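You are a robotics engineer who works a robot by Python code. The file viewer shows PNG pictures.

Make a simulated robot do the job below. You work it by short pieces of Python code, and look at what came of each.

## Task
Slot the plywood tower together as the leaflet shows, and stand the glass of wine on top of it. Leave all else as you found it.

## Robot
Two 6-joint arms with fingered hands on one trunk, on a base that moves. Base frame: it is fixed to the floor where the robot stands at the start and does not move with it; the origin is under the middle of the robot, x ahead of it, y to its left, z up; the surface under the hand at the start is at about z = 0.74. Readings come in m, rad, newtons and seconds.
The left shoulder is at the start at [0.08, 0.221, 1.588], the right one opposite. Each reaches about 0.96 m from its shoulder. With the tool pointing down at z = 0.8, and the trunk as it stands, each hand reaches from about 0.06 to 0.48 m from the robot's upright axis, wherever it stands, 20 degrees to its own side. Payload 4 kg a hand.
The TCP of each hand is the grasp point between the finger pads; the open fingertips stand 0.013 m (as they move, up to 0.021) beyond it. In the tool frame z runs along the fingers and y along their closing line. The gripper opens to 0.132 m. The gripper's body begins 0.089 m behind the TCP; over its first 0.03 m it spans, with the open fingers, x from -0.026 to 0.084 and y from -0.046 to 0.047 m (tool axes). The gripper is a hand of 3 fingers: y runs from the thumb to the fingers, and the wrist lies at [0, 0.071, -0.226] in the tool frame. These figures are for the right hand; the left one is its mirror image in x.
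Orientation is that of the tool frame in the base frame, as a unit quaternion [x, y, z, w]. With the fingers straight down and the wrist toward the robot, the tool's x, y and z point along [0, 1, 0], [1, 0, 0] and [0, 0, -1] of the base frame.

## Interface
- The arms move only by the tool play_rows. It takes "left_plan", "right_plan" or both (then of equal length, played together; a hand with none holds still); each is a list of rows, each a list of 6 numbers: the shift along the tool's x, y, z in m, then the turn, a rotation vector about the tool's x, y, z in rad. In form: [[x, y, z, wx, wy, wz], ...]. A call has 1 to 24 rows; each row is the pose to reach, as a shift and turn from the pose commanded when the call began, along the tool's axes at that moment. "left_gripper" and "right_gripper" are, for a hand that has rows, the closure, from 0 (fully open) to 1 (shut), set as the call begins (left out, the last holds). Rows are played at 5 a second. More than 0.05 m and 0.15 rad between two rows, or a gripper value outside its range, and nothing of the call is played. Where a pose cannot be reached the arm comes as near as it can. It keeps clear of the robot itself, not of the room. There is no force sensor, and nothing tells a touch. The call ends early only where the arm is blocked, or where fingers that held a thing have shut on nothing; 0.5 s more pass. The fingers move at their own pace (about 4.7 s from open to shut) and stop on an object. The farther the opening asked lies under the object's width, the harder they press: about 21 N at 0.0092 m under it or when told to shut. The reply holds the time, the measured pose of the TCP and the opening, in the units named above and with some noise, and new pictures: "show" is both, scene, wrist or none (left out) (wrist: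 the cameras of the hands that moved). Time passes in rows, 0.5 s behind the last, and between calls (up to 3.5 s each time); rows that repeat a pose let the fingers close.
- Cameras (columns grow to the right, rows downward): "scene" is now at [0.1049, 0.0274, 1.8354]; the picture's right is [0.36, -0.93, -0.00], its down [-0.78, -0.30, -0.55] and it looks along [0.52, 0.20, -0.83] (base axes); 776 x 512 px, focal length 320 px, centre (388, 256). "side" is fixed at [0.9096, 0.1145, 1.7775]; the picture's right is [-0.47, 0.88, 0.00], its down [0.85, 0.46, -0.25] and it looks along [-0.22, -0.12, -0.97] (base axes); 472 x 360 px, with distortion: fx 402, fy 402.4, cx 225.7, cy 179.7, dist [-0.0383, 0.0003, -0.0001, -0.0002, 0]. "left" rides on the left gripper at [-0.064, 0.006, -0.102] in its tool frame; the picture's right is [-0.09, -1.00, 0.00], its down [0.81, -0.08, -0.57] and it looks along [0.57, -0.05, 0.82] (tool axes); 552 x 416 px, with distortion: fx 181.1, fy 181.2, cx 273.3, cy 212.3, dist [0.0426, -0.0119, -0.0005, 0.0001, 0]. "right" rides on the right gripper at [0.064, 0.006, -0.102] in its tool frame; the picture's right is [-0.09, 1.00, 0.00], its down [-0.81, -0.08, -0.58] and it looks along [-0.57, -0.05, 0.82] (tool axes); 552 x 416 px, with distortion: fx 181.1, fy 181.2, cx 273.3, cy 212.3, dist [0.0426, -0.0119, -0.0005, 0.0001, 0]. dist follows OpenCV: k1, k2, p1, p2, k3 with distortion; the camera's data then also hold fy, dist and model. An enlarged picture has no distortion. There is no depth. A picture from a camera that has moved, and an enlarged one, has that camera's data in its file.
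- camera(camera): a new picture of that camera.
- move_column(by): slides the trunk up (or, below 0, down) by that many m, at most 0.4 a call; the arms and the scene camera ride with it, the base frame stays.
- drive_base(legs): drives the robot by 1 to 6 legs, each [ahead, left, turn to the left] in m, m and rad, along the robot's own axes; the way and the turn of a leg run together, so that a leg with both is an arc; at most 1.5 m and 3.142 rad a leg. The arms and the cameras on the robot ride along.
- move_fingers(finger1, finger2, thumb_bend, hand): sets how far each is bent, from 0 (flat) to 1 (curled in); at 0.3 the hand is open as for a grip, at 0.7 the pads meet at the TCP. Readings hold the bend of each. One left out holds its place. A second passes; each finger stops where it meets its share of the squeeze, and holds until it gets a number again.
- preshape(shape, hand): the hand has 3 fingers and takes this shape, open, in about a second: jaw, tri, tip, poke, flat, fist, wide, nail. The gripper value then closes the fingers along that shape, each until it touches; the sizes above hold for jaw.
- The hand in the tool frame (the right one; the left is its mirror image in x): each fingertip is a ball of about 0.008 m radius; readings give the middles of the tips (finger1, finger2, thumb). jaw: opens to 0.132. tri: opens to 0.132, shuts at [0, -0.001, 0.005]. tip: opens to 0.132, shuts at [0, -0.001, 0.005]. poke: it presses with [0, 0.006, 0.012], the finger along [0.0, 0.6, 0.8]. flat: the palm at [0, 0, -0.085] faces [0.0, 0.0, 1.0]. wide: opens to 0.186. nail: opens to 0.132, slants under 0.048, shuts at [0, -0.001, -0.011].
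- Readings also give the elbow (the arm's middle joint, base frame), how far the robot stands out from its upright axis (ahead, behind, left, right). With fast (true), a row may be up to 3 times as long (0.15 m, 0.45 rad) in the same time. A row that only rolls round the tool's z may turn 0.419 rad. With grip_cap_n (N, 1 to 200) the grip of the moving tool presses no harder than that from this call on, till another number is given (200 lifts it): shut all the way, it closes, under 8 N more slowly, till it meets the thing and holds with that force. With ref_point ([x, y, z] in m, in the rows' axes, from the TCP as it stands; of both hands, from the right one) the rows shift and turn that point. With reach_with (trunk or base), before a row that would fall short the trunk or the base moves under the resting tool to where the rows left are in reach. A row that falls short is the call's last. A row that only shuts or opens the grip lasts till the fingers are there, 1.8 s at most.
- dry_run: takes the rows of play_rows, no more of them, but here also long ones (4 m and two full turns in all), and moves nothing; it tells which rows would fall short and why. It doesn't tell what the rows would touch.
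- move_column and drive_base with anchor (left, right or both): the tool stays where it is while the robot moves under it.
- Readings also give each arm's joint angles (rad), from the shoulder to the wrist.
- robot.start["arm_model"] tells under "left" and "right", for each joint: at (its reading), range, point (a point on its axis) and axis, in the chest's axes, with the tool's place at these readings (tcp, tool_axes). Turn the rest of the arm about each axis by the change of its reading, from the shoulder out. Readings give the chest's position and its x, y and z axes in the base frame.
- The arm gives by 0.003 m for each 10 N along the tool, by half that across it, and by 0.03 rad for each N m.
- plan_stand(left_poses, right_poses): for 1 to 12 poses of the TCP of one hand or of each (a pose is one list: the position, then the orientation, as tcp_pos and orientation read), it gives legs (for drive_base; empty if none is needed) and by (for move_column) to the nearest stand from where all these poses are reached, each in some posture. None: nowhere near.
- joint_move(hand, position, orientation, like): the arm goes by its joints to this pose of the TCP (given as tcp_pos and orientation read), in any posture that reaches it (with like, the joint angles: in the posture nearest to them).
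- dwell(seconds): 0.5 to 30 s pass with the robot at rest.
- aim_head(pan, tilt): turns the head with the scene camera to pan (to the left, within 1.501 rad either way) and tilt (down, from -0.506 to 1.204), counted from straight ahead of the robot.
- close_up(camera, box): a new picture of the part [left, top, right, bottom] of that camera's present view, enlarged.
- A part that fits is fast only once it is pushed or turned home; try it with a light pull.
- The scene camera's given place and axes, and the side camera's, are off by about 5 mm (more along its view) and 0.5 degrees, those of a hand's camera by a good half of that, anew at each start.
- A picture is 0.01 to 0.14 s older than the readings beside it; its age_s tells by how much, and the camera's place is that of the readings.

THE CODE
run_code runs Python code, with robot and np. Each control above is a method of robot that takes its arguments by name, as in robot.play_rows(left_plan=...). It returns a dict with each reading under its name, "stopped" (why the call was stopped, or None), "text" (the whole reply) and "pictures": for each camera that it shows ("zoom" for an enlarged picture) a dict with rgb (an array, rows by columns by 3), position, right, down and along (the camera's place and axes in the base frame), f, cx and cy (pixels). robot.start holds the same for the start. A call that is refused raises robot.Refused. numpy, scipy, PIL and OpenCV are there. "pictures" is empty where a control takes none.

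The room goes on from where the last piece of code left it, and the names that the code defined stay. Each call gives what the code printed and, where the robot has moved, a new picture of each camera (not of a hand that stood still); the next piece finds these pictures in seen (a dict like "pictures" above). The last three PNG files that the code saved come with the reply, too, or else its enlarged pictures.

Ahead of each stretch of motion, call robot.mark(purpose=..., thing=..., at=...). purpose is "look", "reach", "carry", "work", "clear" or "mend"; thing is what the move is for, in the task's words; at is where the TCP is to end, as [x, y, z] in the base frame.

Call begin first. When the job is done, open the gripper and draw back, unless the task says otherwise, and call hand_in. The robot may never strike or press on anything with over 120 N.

Request:
begin()

```text
The code runs in /workdir/runs/start0.
t: 0.0
left_tcp_pos: [0.5699, 0.3741, 0.9337]
left_orientation: [0.708, 0.707, 0.0, 0.0]
left_finger_gap: 0.132
left_shape: jaw
left_bend: [0.3, 0.3, 0.3]
left_fingertips: [[-0.0114, 0.0736, 0.0045], [0.0116, 0.0741, 0.0057], [0.0002, -0.0747, 0.0042]]
left_joint angles: [0.269, 0.733, 0.0, 0.422, -0.176, -1.831, -0.253]
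left_elbow: [0.349, 0.2976, 1.3343]
right_tcp_pos: [0.6478, -0.1813, 1.0303]
right_orientation: [0.707, 0.707, -0.001, -0.001]
right_finger_gap: 0.1318
right_shape: jaw
right_bend: [0.3, 0.3, 0.3]
right_fingertips: [[0.0112, 0.0747, 0.0053], [-0.0119, 0.0736, 0.0052], [0.0002, -0.0748, 0.0042]]
right_joint angles: [-0.061, 0.878, 0.0, 0.45, 0.044, -2.025, 0.066]
right_elbow: [0.3941, -0.2018, 1.376]
trunk travel left (down, up): [-0.84, 0.0]
robot x, y, heading: [-0.002, 0.0003, -0.0]
stands out: [0.776, 0.29, 0.422, 0.296]
chest position: [0.0064, 0.0004, 1.5864]
chest axes: [[1.0, 0.0, -0.0037], [0.0, 1.0, -0.0006], [0.0037, 0.0006, 1.0]]
head pan, tilt: [0.37, 0.979]
at 0 s; pictures: scene, right, left, side
```

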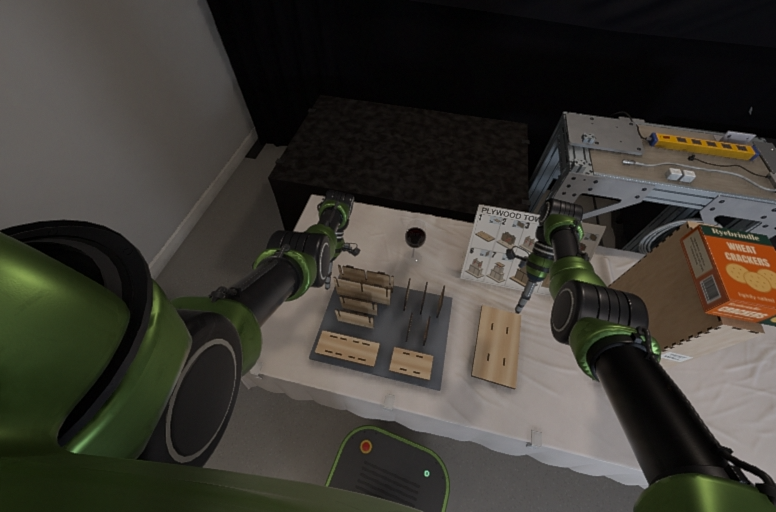

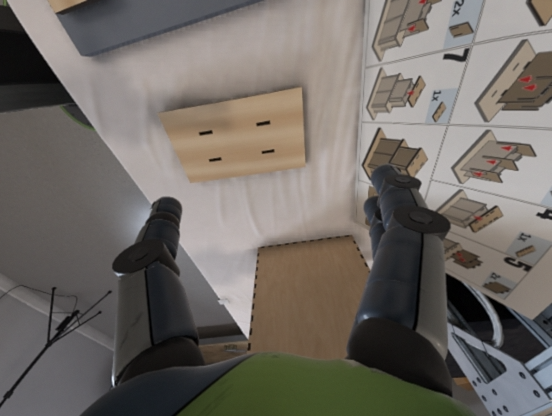

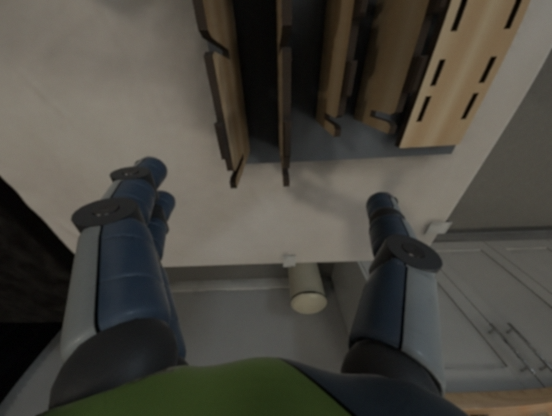

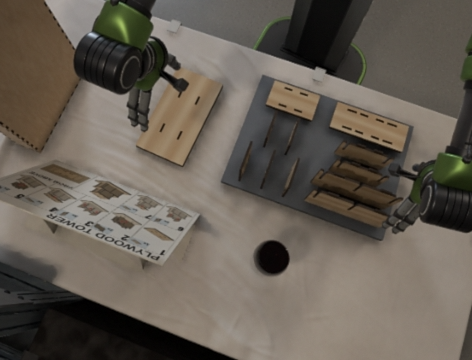

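```python
print(robot.start.keys())
print(robot.start['arm_model'])
from PIL import Image
def save(p,name):
    Image.fromarray(p['rgb']).save(name)
r=robot.close_up(camera='scene',box=[455,195,615,300]); print(r['text']); save(r['pictures']['zoom'],'a.png')
r=robot.close_up(camera='side',box=[0,140,210,290]); Image.fromarray(r['pictures']['zoom']['rgb'][::-1,::-1]).save('b.png')
r=robot.close_up(camera='right',box=[350,0,552,300]); save(r['pictures']['zoom'],'c.png')
print({k:v for k,v in r['pictures']['zoom'].items() if k!='rgb'})
```

```text
dict_keys(['stopped', 'text', 't', 'left_tcp_pos', 'left_orientation', 'left_finger_gap', 'left_shape', 'left_bend', 'left_fingertips', 'left_joint angles', 'left_elbow', 'right_tcp_pos', 'right_orientation', 'right_finger_gap', 'right_shape', 'right_bend', 'right_fingertips', 'right_joint angles', 'right_elbow', 'trunk travel left (down, up)', 'robot x, y, heading', 'stands out', 'chest position', 'chest axes', 'head pan, tilt', 'pictures', 'arm_model'])
{'left': {'at': [0.26826, 0.73356, 0.0, 0.42272, -0.17645, -1.8305, -0.2536], 'range': [[-1.8675, 1.8675], [-1.15192, 2.16421], [0.0, 0.0], [0.03491, 2.56563], [-2.86234, 2.86234], [-2.00713, 2.00713], [-3.00197, 3.00197]], 'point': [[0.0737, 0.2199, 0.1042], [0.074, 0.2199, 0.0005], [0.147, 0.2399, -0.0827], [0.3443, 0.2941, -0.2515], [0.4264, 0.3166, -0.33], [0.632, 0.3731, -0.4229], [0.5873, 0.3731, -0.4768]], 'axis': [[-0.0037, -0.0006, 1.0], [0.265, -0.9643, 0.0004], [0.0, 0.0, 0.0], [0.265, -0.9643, 0.0004], [-0.8841, -0.2428, 0.3993], [0.1933, -0.9679, -0.1605], [0.6381, -0.0002, 0.7699]], 'slides': [False, False, False, False, False, False, False], 'tcp': [0.5627, 0.3731, -0.6489], 'tool_axes': [[-0.0001, 1.0, 0.0003], [1.0, 0.0001, 0.006], [0.006, 0.0003, -1.0]]}, 'right':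 {'at': [-0.06178, 0.87755, 0.0, 0.45064, 0.04416, -2.02458, 0.06685], 'range': [[-1.8675, 1.8675], [-1.15192, 2.16421], [0.0, 0.0], [0.03491, 2.56563], [-2.86234, 2.86234], [-2.00713, 2.00713], [-3.00197, 3.00197]], 'point': [[0.0737, -0.2218, 0.1039], [0.074, -0.2217, 0.0003], [0.1607, -0.2163, -0.0713], [0.3869, -0.2023, -0.209], [0.4841, -0.1962, -0.2717], [0.7096, -0.1823, -0.3268], [0.6648, -0.1822, -0.3806]], 'axis': [[0.0037, 0.0006, -1.0], [0.0618, -0.9981, -0.0003], [0.0, 0.0, 0.0], [0.0618, -0.9981, -0.0003], [0.9697, 0.0601, -0.2366], [0.0513, -0.9977, -0.0432], [-0.6396, 0.0004, -0.7687]], 'slides': [False, False, False, False, False, False, False], 'tcp': [0.6398, -0.1822, -0.5527], 'tool_axes': [[0.0001, 1.0, 0.0004], [1.0, -0.0001, 0.0041], [0.0041, 0.0004, -1.0]]}}
4.85 times; it has an f, cx and cy of its own
{'position': array([ 0.6527, -0.1162,  1.1317]), 'right': array([ 0.9957, -0.093 , -0.0036]), 'down': array([-0.074 , -0.8142,  0.5758]), 'along': array([-0.0565, -0.5731, -0.8176]), 'f': 251.8, 'cx': 156.0, 'cy': 296.9, 'age_s': 0.031}
at 0 s; pictures: a.png, b.png, c.png
```

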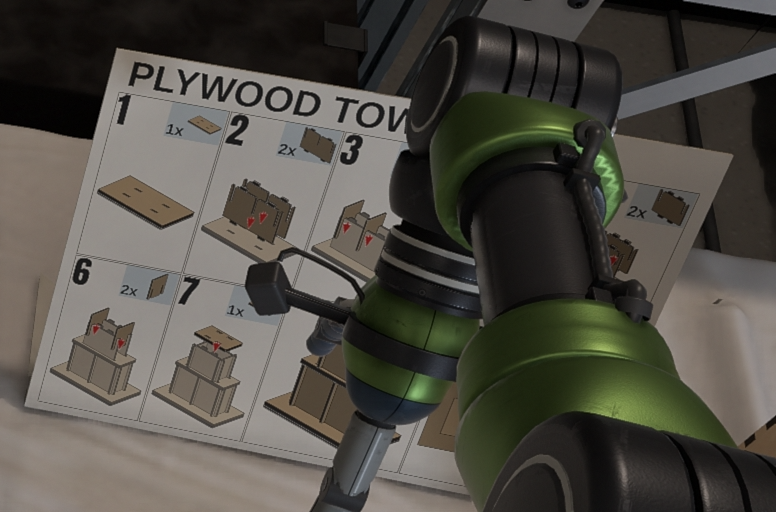

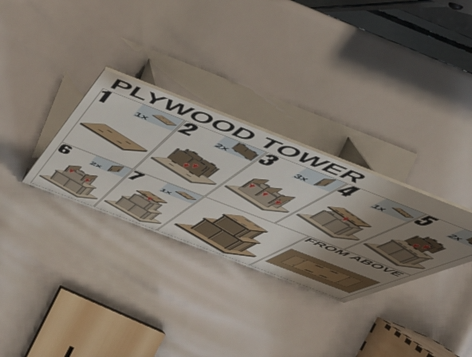

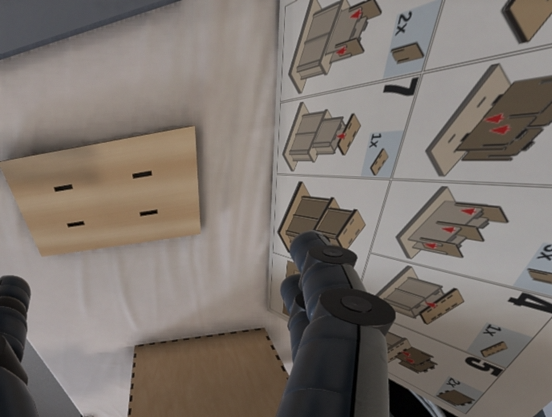

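```python
def cu(cam,box,name=None,rot=0):
    r=robot.close_up(camera=cam,box=box); p=r['pictures']['zoom']
    if name:
        Image.fromarray(np.ascontiguousarray(np.rot90(p['rgb'],rot))).save(name)
    return p
cu('scene',[468,210,544,258],'a.png')
cu('scene',[458,240,540,292],'b.png')
cu('side',[0,155,90,225],'c.png',2)
```

```text
at 0 s; pictures: a.png, b.png, c.png
```

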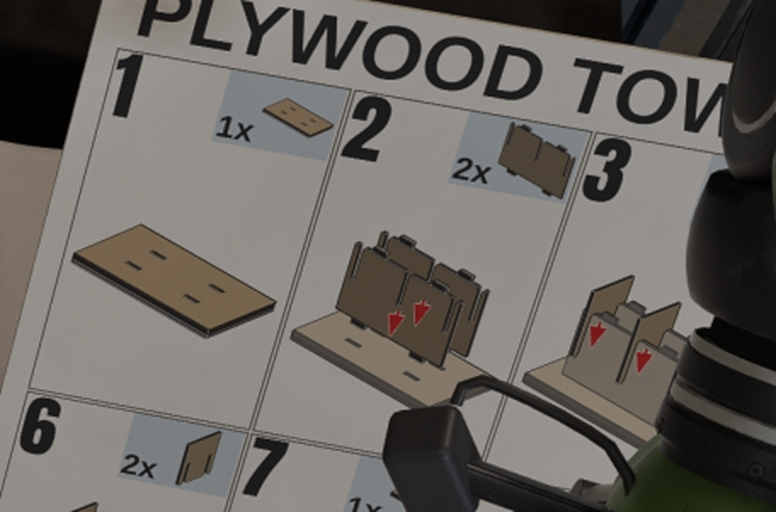

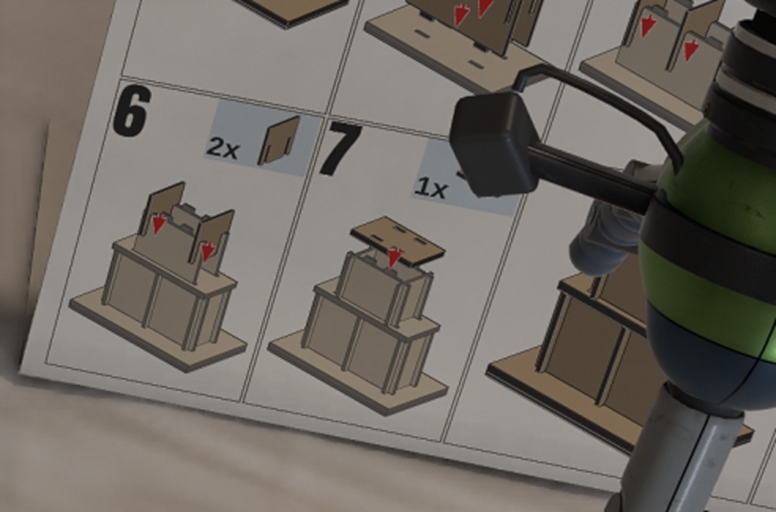

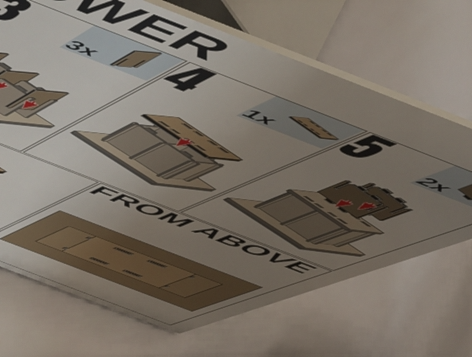

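```python
cu('right',[440,110,552,200],'a.png',1)
cu('right',[460,25,552,135],'b.png',1)
cu('right',[420,175,552,300],'c.png',1)
```

```text
at 0 s; pictures: a.png, b.png, c.png
```

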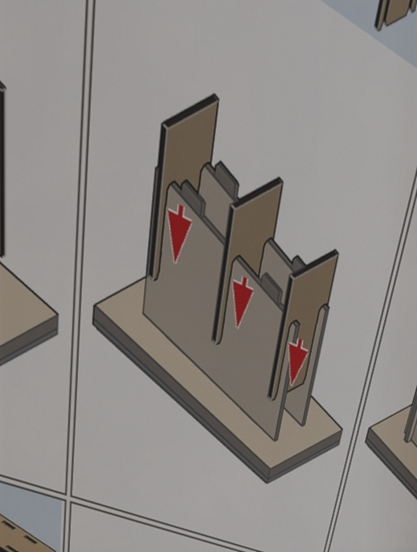

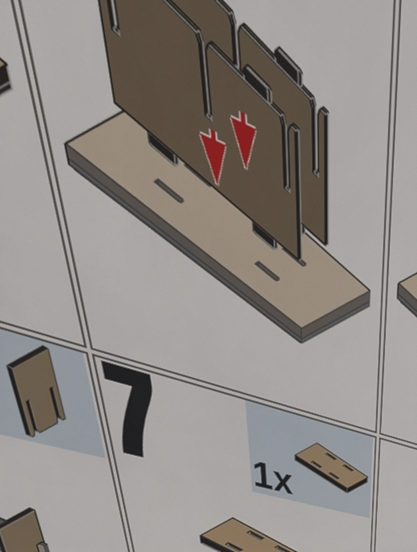

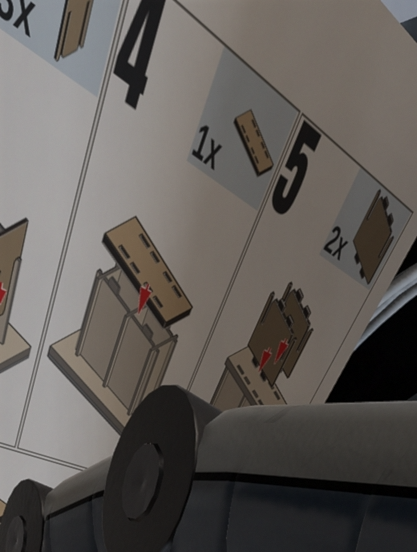

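```python
cu('scene',[300,255,470,395],'a.png')
cu('scene',[320,255,410,335],'b.png')
cu('side',[290,120,420,240],'c.png',2)
```

```text
at 0 s; pictures: a.png, b.png, c.png
```

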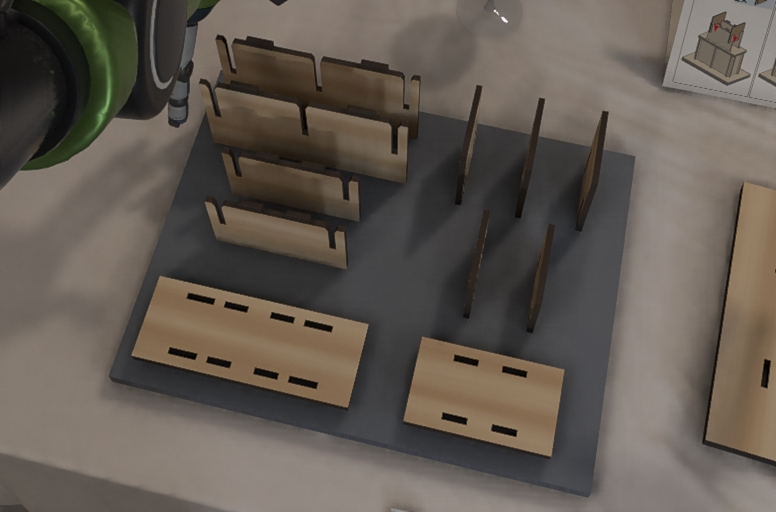

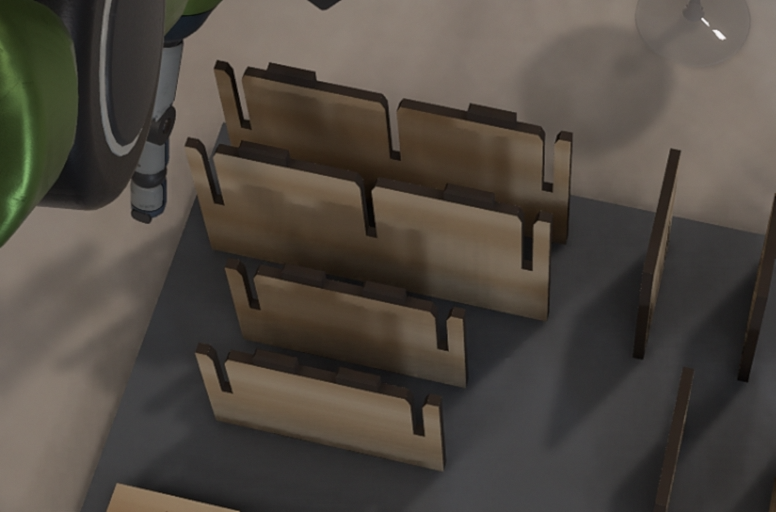

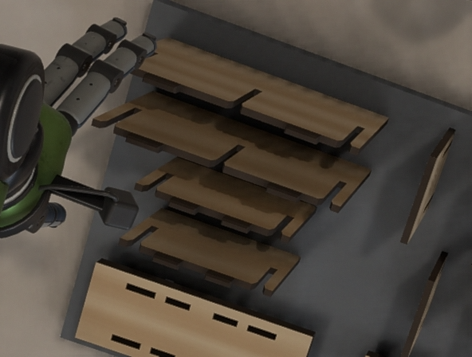

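```python
P={}
P['s_base']=cu('scene',[440,298,570,394],'a.png')
P['d_base']=cu('side',[120,60,250,170],'b.png')
P['r_base']=cu('right',[150,70,320,198],'c.png')
for k in P: print(k,{a:b for a,b in P[k].items() if a!='rgb'},P[k]['rgb'].shape)
for k,p in robot.start['pictures'].items(): print(k,{a:b for a,b in p.items() if a!='rgb'})
```

```text
s_base {'position': array([0.1049, 0.0274, 1.8354]), 'right': array([ 3.614e-01, -9.324e-01, -8.000e-04]), 'down': array([-0.776 , -0.3003, -0.5547]), 'along': array([ 0.5169,  0.2011, -0.8321]), 'f': 1707.7, 'cx': -236.0, 'cy': -224.0, 'age_s': 0.047} (512, 776, 3)
d_base {'position': array([0.9096, 0.1145, 1.7775]), 'right': array([-0.473 ,  0.8811,  0.    ]), 'down': array([ 0.8541,  0.4585, -0.2454]), 'along': array([-0.2162, -0.1161, -0.9694]), 'f': 1297.9, 'cx': 368.2, 'cy': 388.3, 'age_s': 0.103} (357, 472, 3)
r_base {'position': array([ 0.6527, -0.1162,  1.1317]), 'right': array([ 0.9957, -0.093 , -0.0036]), 'down': array([-0.074 , -0.8142,  0.5758]), 'along': array([-0.0565, -0.5731, -0.8176]), 'f': 595.8, 'cx': 398.8, 'cy': 460.1, 'age_s': 0.031} (417, 552, 3)
scene {'position': array([0.1049, 0.0274, 1.8354]), 'right': array([ 3.614e-01, -9.324e-01, -8.000e-04]), 'down': array([-0.776 , -0.3003, -0.5547]), 'along': array([ 0.5169,  0.2011, -0.8321]), 'f': 320.2, 'cx': 388.0, 'cy': 256.0, 'age_s': 0.047}
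right {'position': array([ 0.6527, -0.1162,  1.1317]), 'right': array([ 0.9957, -0.093 , -0.0036]), 'down': array([-0.074 , -0.8142,  0.5758]), 'along': array([-0.0565, -0.5731, -0.8176]), 'f': 181.1, 'cx': 273.3, 'cy': 212.3, 'fy': 181.2, 'dist': array([ 0.0426, -0.0119, -0.0005,  0.0001,  0.    ]), 'model': 'radial', 'age_s': 0.031}
left {'position': array([0.5758, 0.3102, 1.0352]), 'right': array([-0.9956, -0.0934,  0.003 ]), 'down': array([-0.0747,  0.8153,  0.5742]), 'along': array([-0.0561,  0.5714, -0.8187]), 'f': 181.1, 'cx': 273.3, 'cy': 212.3, 'fy': 181.2, 'dist': array([ 0.0426, -0.0119, -0.0005,  0.0001,  0.    ]), 'model': 'radial', 'age_s': 0.021}
side {'position': array([0.9096, 0.1145, 1.7775]), 'right': array([-0.473 ,  0.8811,  0.    ]), 'down': array([ 0.8541,  0.4585, -0.2454]), 'along': array([-0.2162, -0.1161, -0.9694]), 'f': 402.0, 'cx': 225.7, 'cy': 179.7, 'fy': 402.4, 'dist': array([-0.0383,  0.0003, -0.0001, -0.0002,  0.    ]), 'model': 'radial', 'age_s': 0.103}
at 0 s; pictures: a.png, b.png, c.png
```

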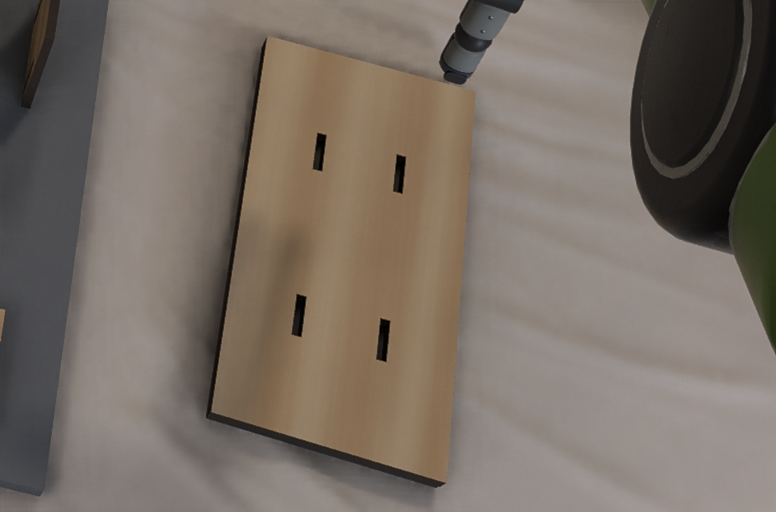

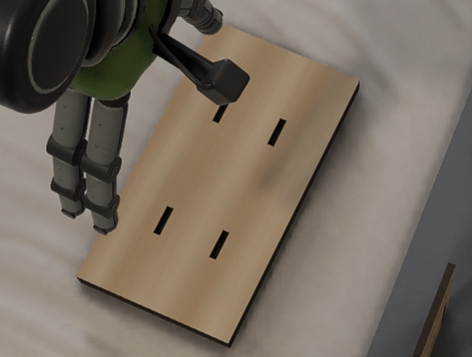

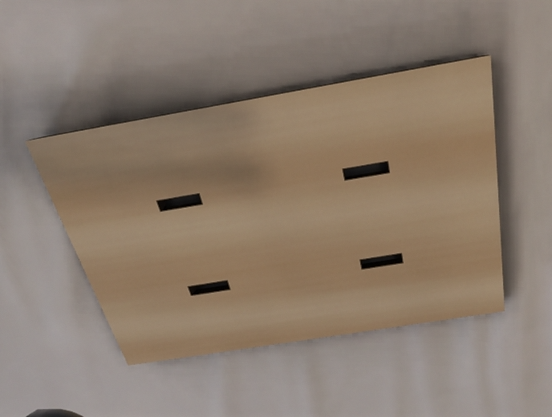

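```python
P['s_glass']=cu('scene',[370,215,470,280],'a.png')
P['d_rack']=cu('side',[210,65,350,215],'b.png')
P['l_rack']=cu('left',[180,0,460,210],'c.png')
```

```text
at 0 s; pictures: a.png, b.png, c.png
```

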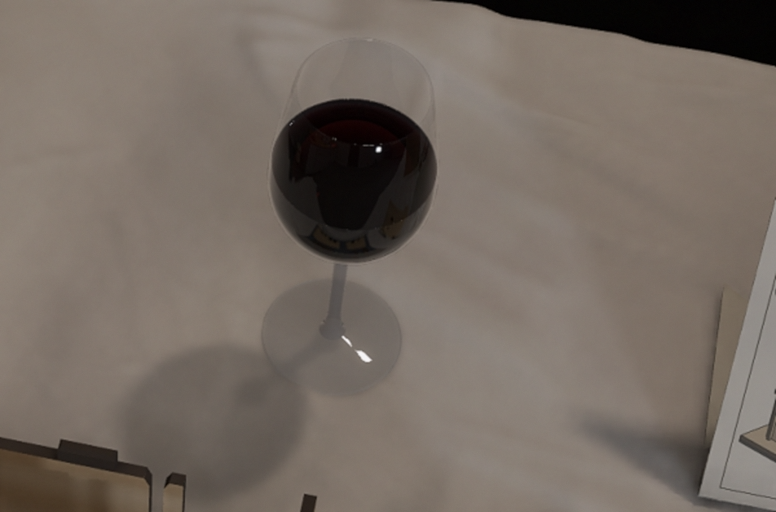

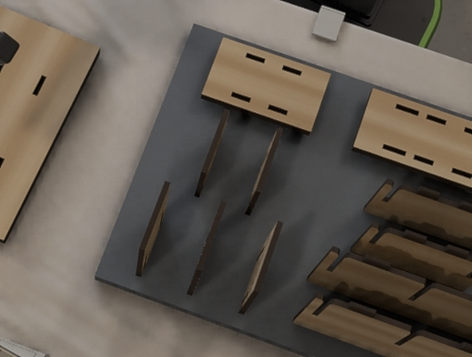

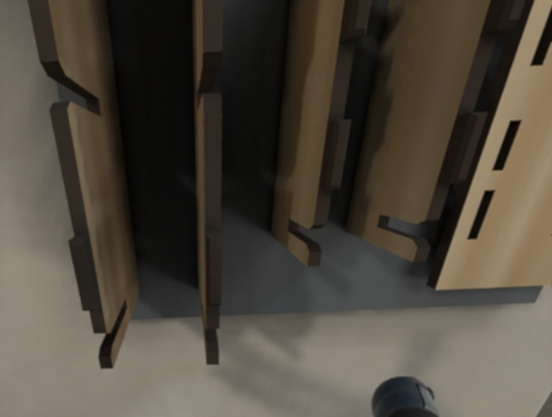

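```python
import cv2
from scipy.spatial.transform import Rotation as Rot
from scipy.optimize import least_squares
np.set_printoptions(precision=4,suppress=True,linewidth=160)
def camR(p):
    R=np.array([p['right'],p['down'],p['along']]).T
    u,s,vt=np.linalg.svd(R); return u@vt
def ray(p,uv):
    d=camR(p)@np.array([(uv[0]-p['cx'])/p['f'],(uv[1]-p['cy'])/p['f'],1.]); return np.array(p['position']),d/np.linalg.norm(d)
def proj(p,X):
    X=np.atleast_2d(X); c=(X-p['position'])@camR(p)
    return np.c_[c[:,0]/c[:,2]*p['f']+p['cx'],c[:,1]/c[:,2]*p['f']+p['cy']]
def onz(p,uv,z):
    o,d=ray(p,uv); return o+d*(z-o[2])/d[2]
def tri(obs):
    A=np.zeros((3,3));b=np.zeros(3)
    for p,uv in obs:
        o,d=ray(p,uv);M=np.eye(3)-np.outer(d,d);A+=M;b+=M@o
    X=np.linalg.solve(A,b)
    res=[np.linalg.norm(np.cross(X-ray(p,uv)[0],ray(p,uv)[1])) for p,uv in obs]
    return X,np.array(res)
S,D,R_=P['s_base'],P['d_base'],P['r_base']
pts={'FL':[(S,(268,37)),(D,(229,343)),(R_,(490,56))],'NL':[(S,(211,412)),(D,(360,81)),(R_,(27,140))],'NR':[(S,(445,483)),(R_,(129,365))],'FR':[(S,(475,91)),(D,(76,277)),(R_,(504,311))],
'sFL':[(S,(319.5,152)),(D,(219.5,245)),(R_,(366,171))],'sFR':[(S,(399.5,174)),(D,(163,220.5)),(R_,(381.5,261.5))],'sNL':[(S,(299.5,315.5)),(D,(277,132.5)),(R_,(179.5,202))],'sNR':[(S,(383.5,340)),(R_,(209,288))]}
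for k,o in pts.items():
    print(k,*tri(o)); 
    for p,uv in o: print('      ',onz(p,uv,0.752))
```

```text
FL [ 0.7004 -0.1228  0.753 ] [0.0086 0.0043 0.0048]
       [ 0.7015 -0.1143  0.752 ]
       [ 0.7012 -0.1273  0.752 ]
       [ 0.6986 -0.1272  0.752 ]
NL [ 0.4412 -0.1399  0.7549] [0.0062 0.0045 0.003 ]
       [ 0.4412 -0.134   0.752 ]
       [ 0.4421 -0.1446  0.752 ]
       [ 0.4373 -0.1424  0.752 ]
NR [ 0.45   -0.2756  0.7604] [0.0043 0.0043]
       [ 0.4515 -0.2736  0.752 ]
       [ 0.4454 -0.2839  0.752 ]
FR [ 0.7097 -0.261   0.7587] [0.0087 0.0056 0.0058]
       [ 0.7125 -0.2537  0.752 ]
       [ 0.7117 -0.268   0.752 ]
       [ 0.7071 -0.2684  0.752 ]
sFL [ 0.6295 -0.1713  0.7562] [0.0082 0.0048 0.0048]
       [ 0.6312 -0.1637  0.752 ]
       [ 0.6306 -0.1768  0.752 ]
       [ 0.6266 -0.176   0.752 ]
sFR [ 0.6331 -0.2228  0.7584] [0.0082 0.0054 0.0047]
       [ 0.635  -0.2158  0.752 ]
       [ 0.6342 -0.2296  0.752 ]
       [ 0.6299 -0.2287  0.752 ]
sNL [ 0.518  -0.1787  0.7574] [0.0068 0.0048 0.0036]
       [ 0.519  -0.1728  0.752 ]
       [ 0.5184 -0.1843  0.752 ]
       [ 0.5134 -0.1825  0.752 ]
sNR [ 0.52   -0.2273  0.7617] [0.0047 0.0047]
       [ 0.5228 -0.2247  0.752 ]
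       [ 0.5166 -0.2353  0.752 ]
at 0 s; pictures: none, as the robot has not moved
```

```python
import time
t0=time.time()
P['s_walls']=cu('scene',[305,252,434,337],'a.png')
P['s_decks']=cu('scene',[308,312,437,397],'b.png')
P['s_cross']=cu('scene',[375,272,504,357],'c.png')
print(time.time()-t0)
for k in ['s_walls','s_decks','s_cross']: print(k,P[k]['f'],P[k]['cx'],P[k]['cy'])
import os; print(os.cpu_count())
```

```text
2.734459638595581
s_walls 1926.2 499.3 24.4
s_decks 1926.2 481.2 -336.5
s_cross 1926.2 78.2 -95.9
2
at 0 s; pictures: a.png, b.png, c.png
```

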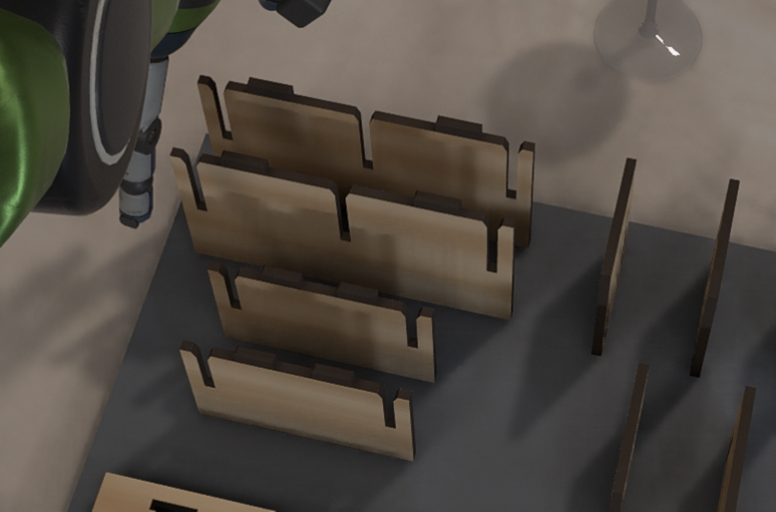

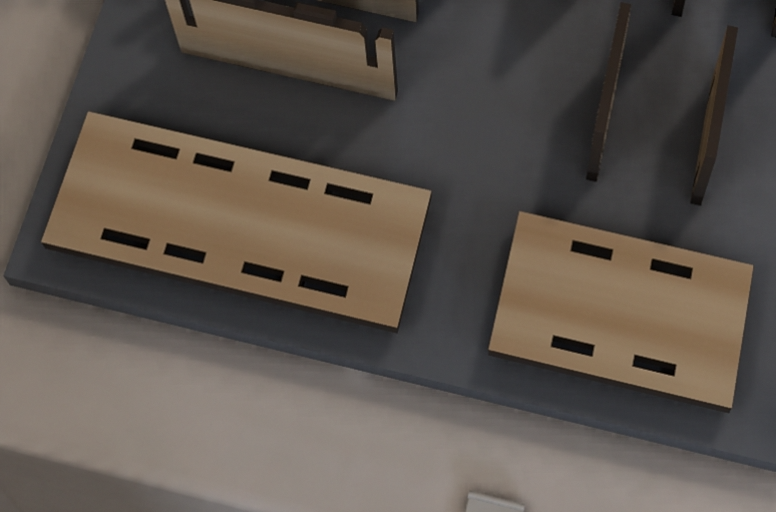

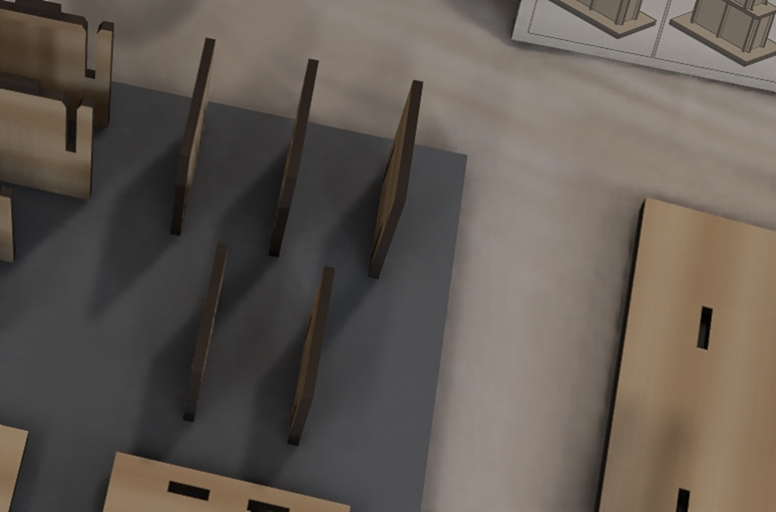

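```python
def show(p,name,s=2,gain=1.5,rot=0):
    im=cv2.resize(p['rgb'],None,fx=s,fy=s,interpolation=cv2.INTER_CUBIC).astype(float)
    im=255*np.clip(im/255*gain,0,1)**0.8
    Image.fromarray(np.ascontiguousarray(np.rot90(im.astype(np.uint8),rot))).save(name)
P['d_walls']=cu('side',[296,140,416,231]); show(P['d_walls'],'a.png')
P['d_decks']=cu('side',[260,65,415,182]); show(P['d_decks'],'b.png')
P['d_cross']=cu('side',[210,108,330,199]); show(P['d_cross'],'c.png')
```

```text
at 0 s; pictures: a.png, b.png, c.png
```

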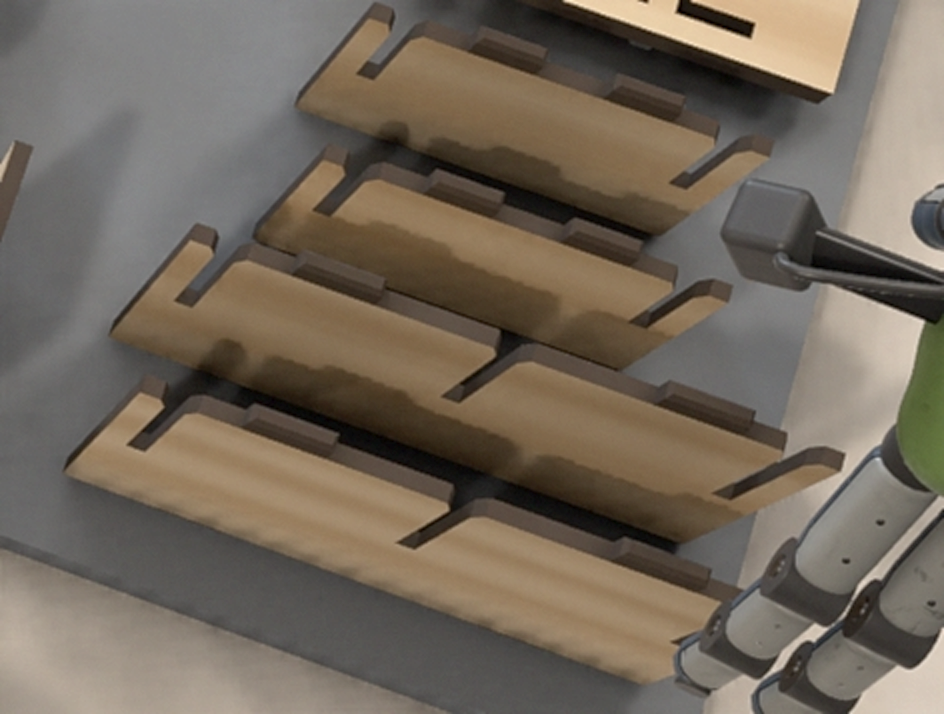

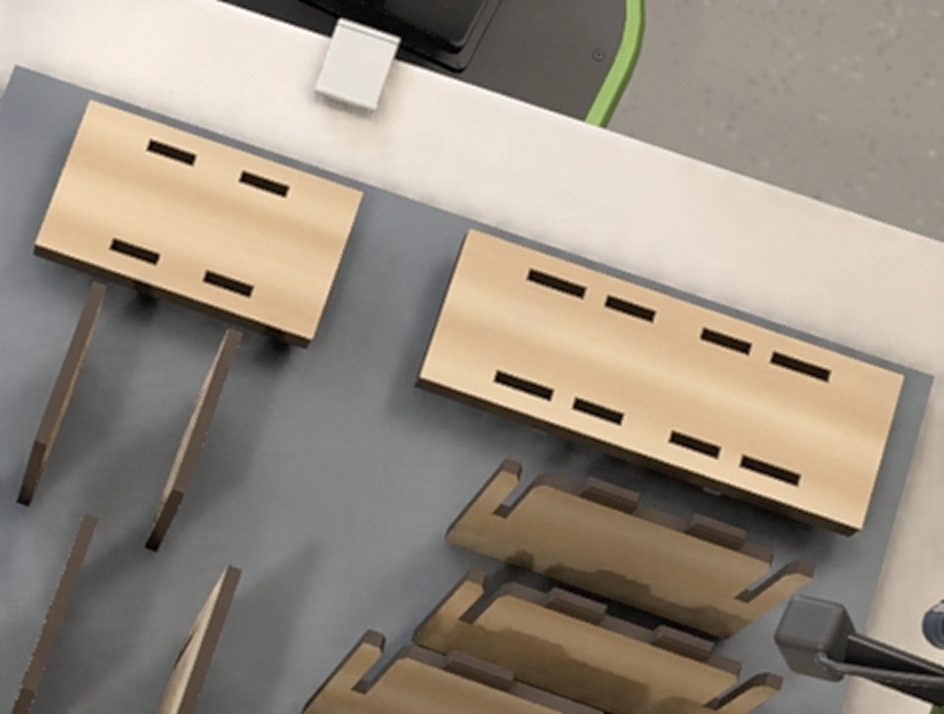

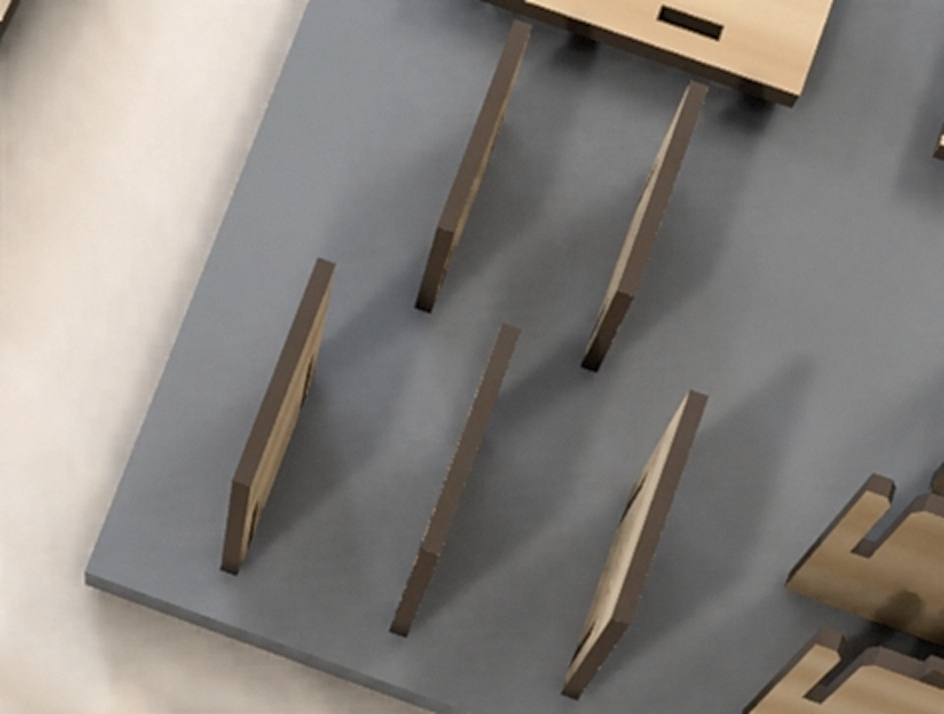

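```python
P['l_a']=cu('left',[180,0,440,196]); show(P['l_a'],'a.png',gain=2)
P['l_b']=cu('left',[330,0,552,167]); show(P['l_b'],'b.png',gain=2)
P['r_a']=cu('right',[30,0,330,226]); show(P['r_a'],'c.png',gain=1.3)
```

```text
at 0 s; pictures: a.png, b.png, c.png
```

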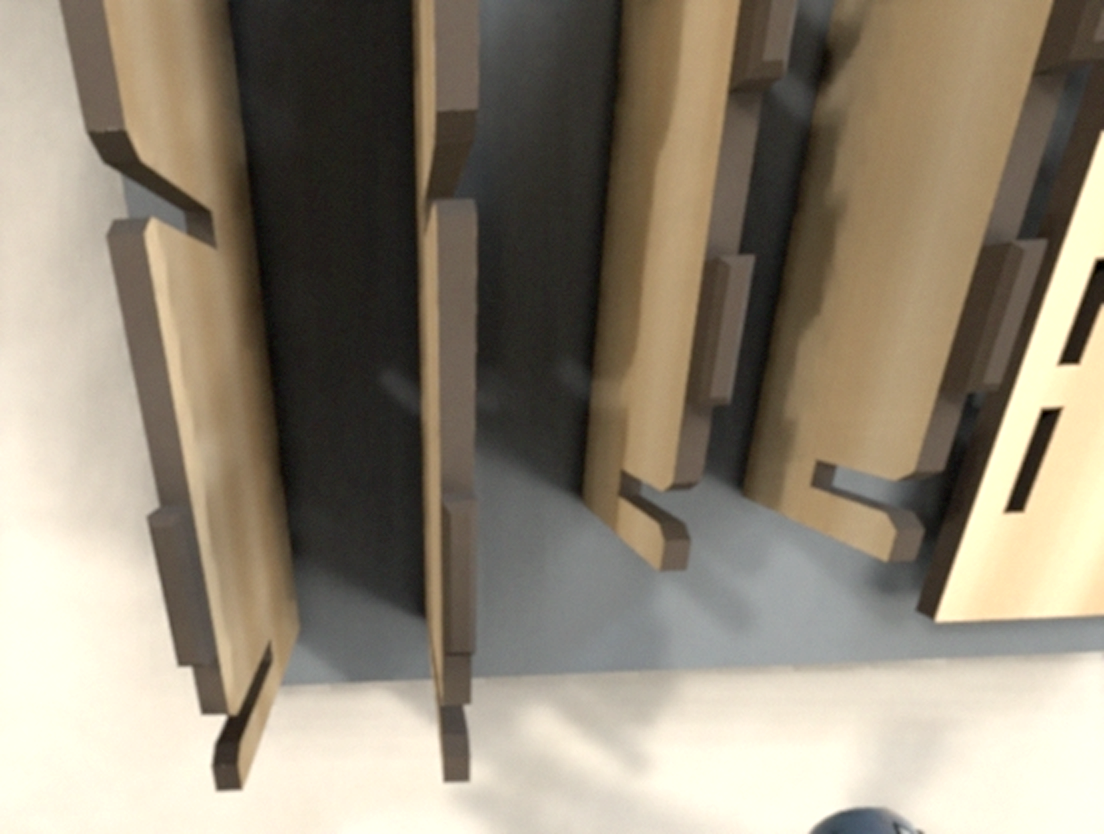

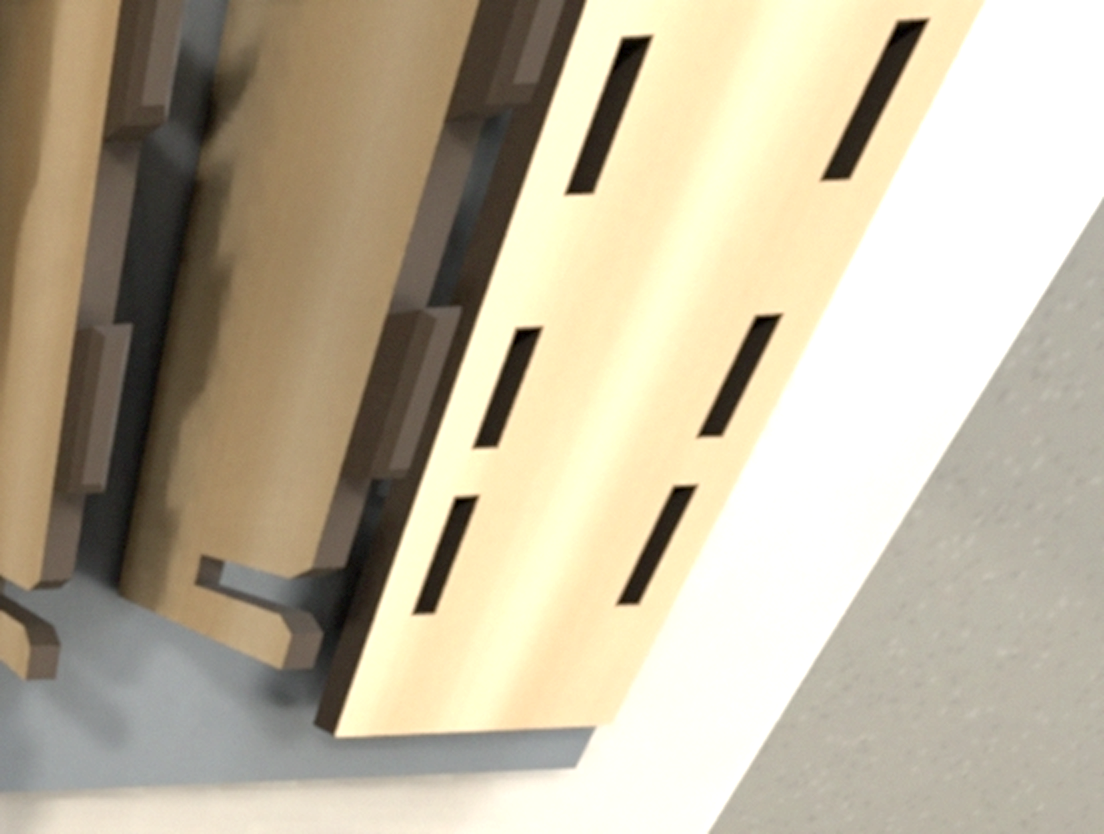

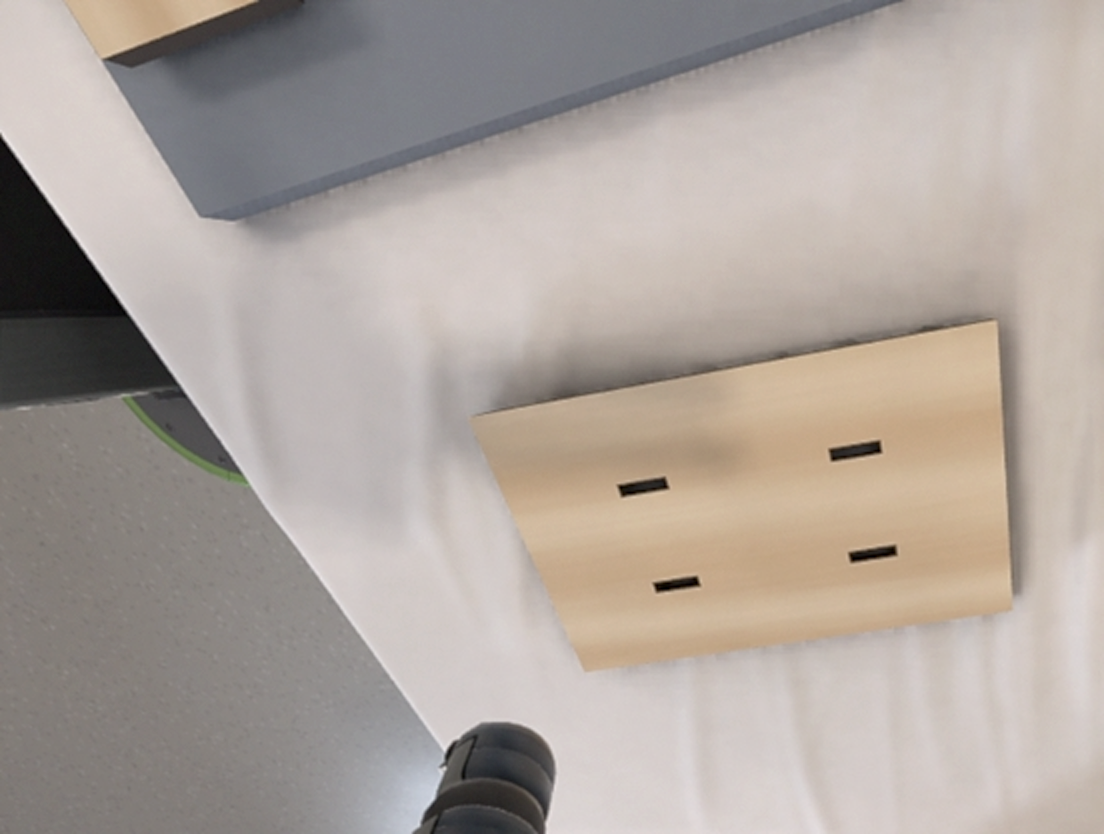

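```python
camof={'s':'scene','d':'side','l':'left','r':'right'}
for k in P: P[k]['cam']=camof[k[0]]
def corr(p,q):
    c=q[p['cam']]; R=camR(p)
    R2=R@Rot.from_rotvec(c[3:]).as_matrix(); o=np.array(p['position'])+R@c[:3]
    return dict(position=o,right=R2[:,0],down=R2[:,1],along=R2[:,2],f=p['f'],cx=p['cx'],cy=p['cy'])
obs={}
def add(k,s,**kw):
    for n,uv in kw.items(): obs.setdefault(n,[]).append((k,np.array(uv)/s))
add('s_base',1,bFL=(268,37),bNL=(211,412),bNR=(445,483),bFR=(475,91),sFL=(319.5,152),sFR=(399.5,174),sNL=(299.5,315.5),sNR=(383.5,340))
add('d_base',1,bFL=(229,343),bNL=(360,81),bFR=(76,277),sFL=(219.5,245),sFR=(163,220.5),sNL=(277,132.5))
add('r_base',1,bFL=(490,56),bNL=(27,140),bNR=(129,365),bFR=(504,311),sFL=(366,171),sFR=(381.5,261.5),sNL=(179.5,202),sNR=(209,288))
add('s_decks',1,dFL=(88,112),dFR=(431,191),dNR=(398,324),dNL=(42,241),tFL=(519,212),tFR=(753,265),tNR=(731,405),tNL=(489,349),rNL=(4,277))
add('d_decks',2,dNR=(469,230),dNL=(904,377),dFL=(861,528),dFR=(419,378),tNR=(90,100),tNL=(363,191),tFL=(311,339),tFR=(35,245),rNR=(16,66),rNL=(934,377))
add('l_b',2,dFL=(335,738),dNL=(610,725),rNL=(577,767))
add('r_a',2,tNR=(104,59),rNR=(199,215))
add('s_cross',1,rFR=(467,155),X1tf=(210,39),X2tf=(313,60),X3tf=(418,81),Y1tf=(223,244),Y2tf=(330,267))
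add('d_cross',2,rFR=(85,574),X3tf=(241,485),X2tf=(431,552),X1tf=(619,622),Y2tf=(445,231),Y1tf=(625,295))
add('s_walls',1,AtLn=(197,82),BtLn=(170,155),CtLn=(208,272),DtLn=(179,349))
add('l_a',2,AtLn=(241,789),BtLn=(469,780),CtLn=(686,569),DtLn=(915,560),BtLf=(444,781),CtLf=(662,571),DtLf=(891,562),DbLf=(744,494),CbLf=(585,502))
add('d_walls',2,DtLf=(768,155),DtLn=(773,138),DbLf=(661,235),CtLf=(727,303),CbLf=(622,369),BtLf=(839,470))
names=[n for n in obs if len(obs[n])>1]
cams=['scene','side','left','right']
X0=np.array([tri([(P[k],uv) for k,uv in obs[n]])[0] for n in names])
def res(x):
    q={c:x[6*i:6*i+6] for i,c in enumerate(cams)};X=x[24:].reshape(-1,3);r=[]
    C={k:corr(P[k],q) for k in P}
    for n,Xn in zip(names,X):
        for k,uv in obs[n]: r+=list((proj(C[k],Xn)[0]-uv)/0.8)
    for c in cams:
        s=1 if c in('scene','side') else .55
        r+=list(q[c]/(np.array([.004,.004,.007,.006,.006,.006])*s))
    return np.array(r)
sol=least_squares(res,np.r_[np.zeros(24),X0.ravel()],loss='soft_l1')
Q={c:sol.x[6*i:6*i+6] for i,c in enumerate(cams)};print(Q,np.std(sol.fun))
XX=dict(zip(names,sol.x[24:].reshape(-1,3)))
for n in names: print(n,XX[n],[np.round(proj(corr(P[k],Q),XX[n])[0]-uv,1) for k,uv in obs[n]])
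```

```text
{'scene': array([-0.0005,  0.0016,  0.0044, -0.0007,  0.0124,  0.0041]), 'side': array([-0.0002,  0.0004,  0.0005,  0.0034,  0.0016,  0.0009]), 'left': array([ 0.0014,  0.0003,  0.0013, -0.0012, -0.002 ,  0.0013]), 'right': array([ 0.0017,  0.0008, -0.0014,  0.0001,  0.0018, -0.0049])} 0.40437859978628865
bFL [ 0.6991 -0.1267  0.7578] [array([-0.3, -0.3]), array([-0.8,  0.2]), array([-0.5, -0. ])]
bNL [ 0.4403 -0.1434  0.7573] [array([-0.7, -0.2]), array([-0.1,  0.1]), array([-0. ,  0.6])]
bNR [ 0.4495 -0.2829  0.7575] [array([ 0.3, -0. ]), array([-0.1, -0.4])]
bFR [ 0.7087 -0.2658  0.7584] [array([0.5, 0.3]), array([ 0.4, -0.3]), array([ 0.6, -0.4])]
sFL [ 0.6284 -0.1752  0.7583] [array([0.2, 0.1]), array([ 0. , -0.1]), array([ 0.1, -0.2])]
sFR [ 0.6319 -0.2272  0.7586] [array([0.4, 0. ]), array([0.6, 0.2]), array([0., 0.])]
sNL [ 0.5167 -0.1825  0.7587] [array([-0.6, -0.1]), array([ 0.2, -0.2]), array([0.2, 0.6])]
sNR [ 0.5201 -0.2344  0.7588] [array([-0.2, -0. ]), array([0. , 0.2])]
dFL [0.3979 0.3679 0.7807] [array([-0.2, -0. ]), array([0.1, 0.3]), array([ 0.1, -0.3])]
dFR [0.4245 0.1696 0.7801] [array([0.1, 0. ]), array([0.1, 0. ])]
dNR [0.3506 0.1595 0.7827] [array([-0.1, -0. ]), array([-0.2, -0.1])]
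dNL [0.3234 0.3575 0.7814] [array([-0. , -0.1]), array([-0.4, -0.4]), array([-0.1,  0.2])]
tFL [0.4306 0.1198 0.7807] [array([0.2, 0. ]), array([0.3, 0.1])]
tFR [ 0.4481 -0.0087  0.7809] [array([-0.1, -0. ]), array([-0.1, -0. ])]
tNR [ 0.3736 -0.0184  0.7824] [array([0.4, 0.3]), array([-0.1,  0.5]), array([-0.1, -0.3])]
tNL [0.3556 0.1097 0.7826] [array([-0.1, -0. ]), array([-0.1, -0. ])]
rNL [0.303  0.3748 0.7589] [array([ 0. , -0.1]), array([-0.3, -1.2]), array([-0.2,  0.3])]
rNR [ 0.3624 -0.0597  0.7617] [array([-0. , -0.2]), array([ 0.1, -0.1])]
rFR [ 0.6883 -0.0172  0.7583] [array([0., 0.]), array([0., 0.])]
X1tf [0.6495 0.1439 0.8655] [array([0.3, 0.1]), array([0.3, 0.1])]
X2tf [0.6569 0.0846 0.8662] [array([-0.1, -0. ]), array([-0.1, -0. ])]
X3tf [0.6652 0.0249 0.866 ] [array([-0.1, -0. ]), array([-0.1, -0. ])]
Y1tf [0.5446 0.0997 0.8357] [array([-0.3, -0.1]), array([-0.4, -0.1])]
Y2tf [0.5524 0.0401 0.8361] [array([-0.2, -0. ]), array([-0.2, -0.1])]
AtLn [0.602  0.3955 0.8772] [array([-0., -0.]), array([ 0., -0.])]
BtLn [0.5517 0.3881 0.8783] [array([0., 0.]), array([-0.,  0.])]
CtLn [0.5057 0.3468 0.8466] [array([-0.2, -0.1]), array([-0. , -0.1])]
DtLn [0.4565 0.34   0.8494] [array([1. , 0.3]), array([0.3, 0.2]), array([0.4, 1.2])]
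BtLf [0.5576 0.3871 0.882 ] [array([0. , 0.1]), array([-0.1,  0. ])]
CtLf [0.5112 0.3476 0.8474] [array([ 0., -0.]), array([0. , 0.1])]
DtLf [0.4602 0.3411 0.8465] [array([-0.2, -0.3]), array([ 0.5, -0.1])]
DbLf [0.465  0.3392 0.7664] [array([0.1, 0. ]), array([-0. ,  0.1])]
CbLf [0.5125 0.3465 0.7623] [array([-0.1,  0.2]), array([-0.1, -0.2])]
at 0 s; pictures: none, as the robot has not moved
```

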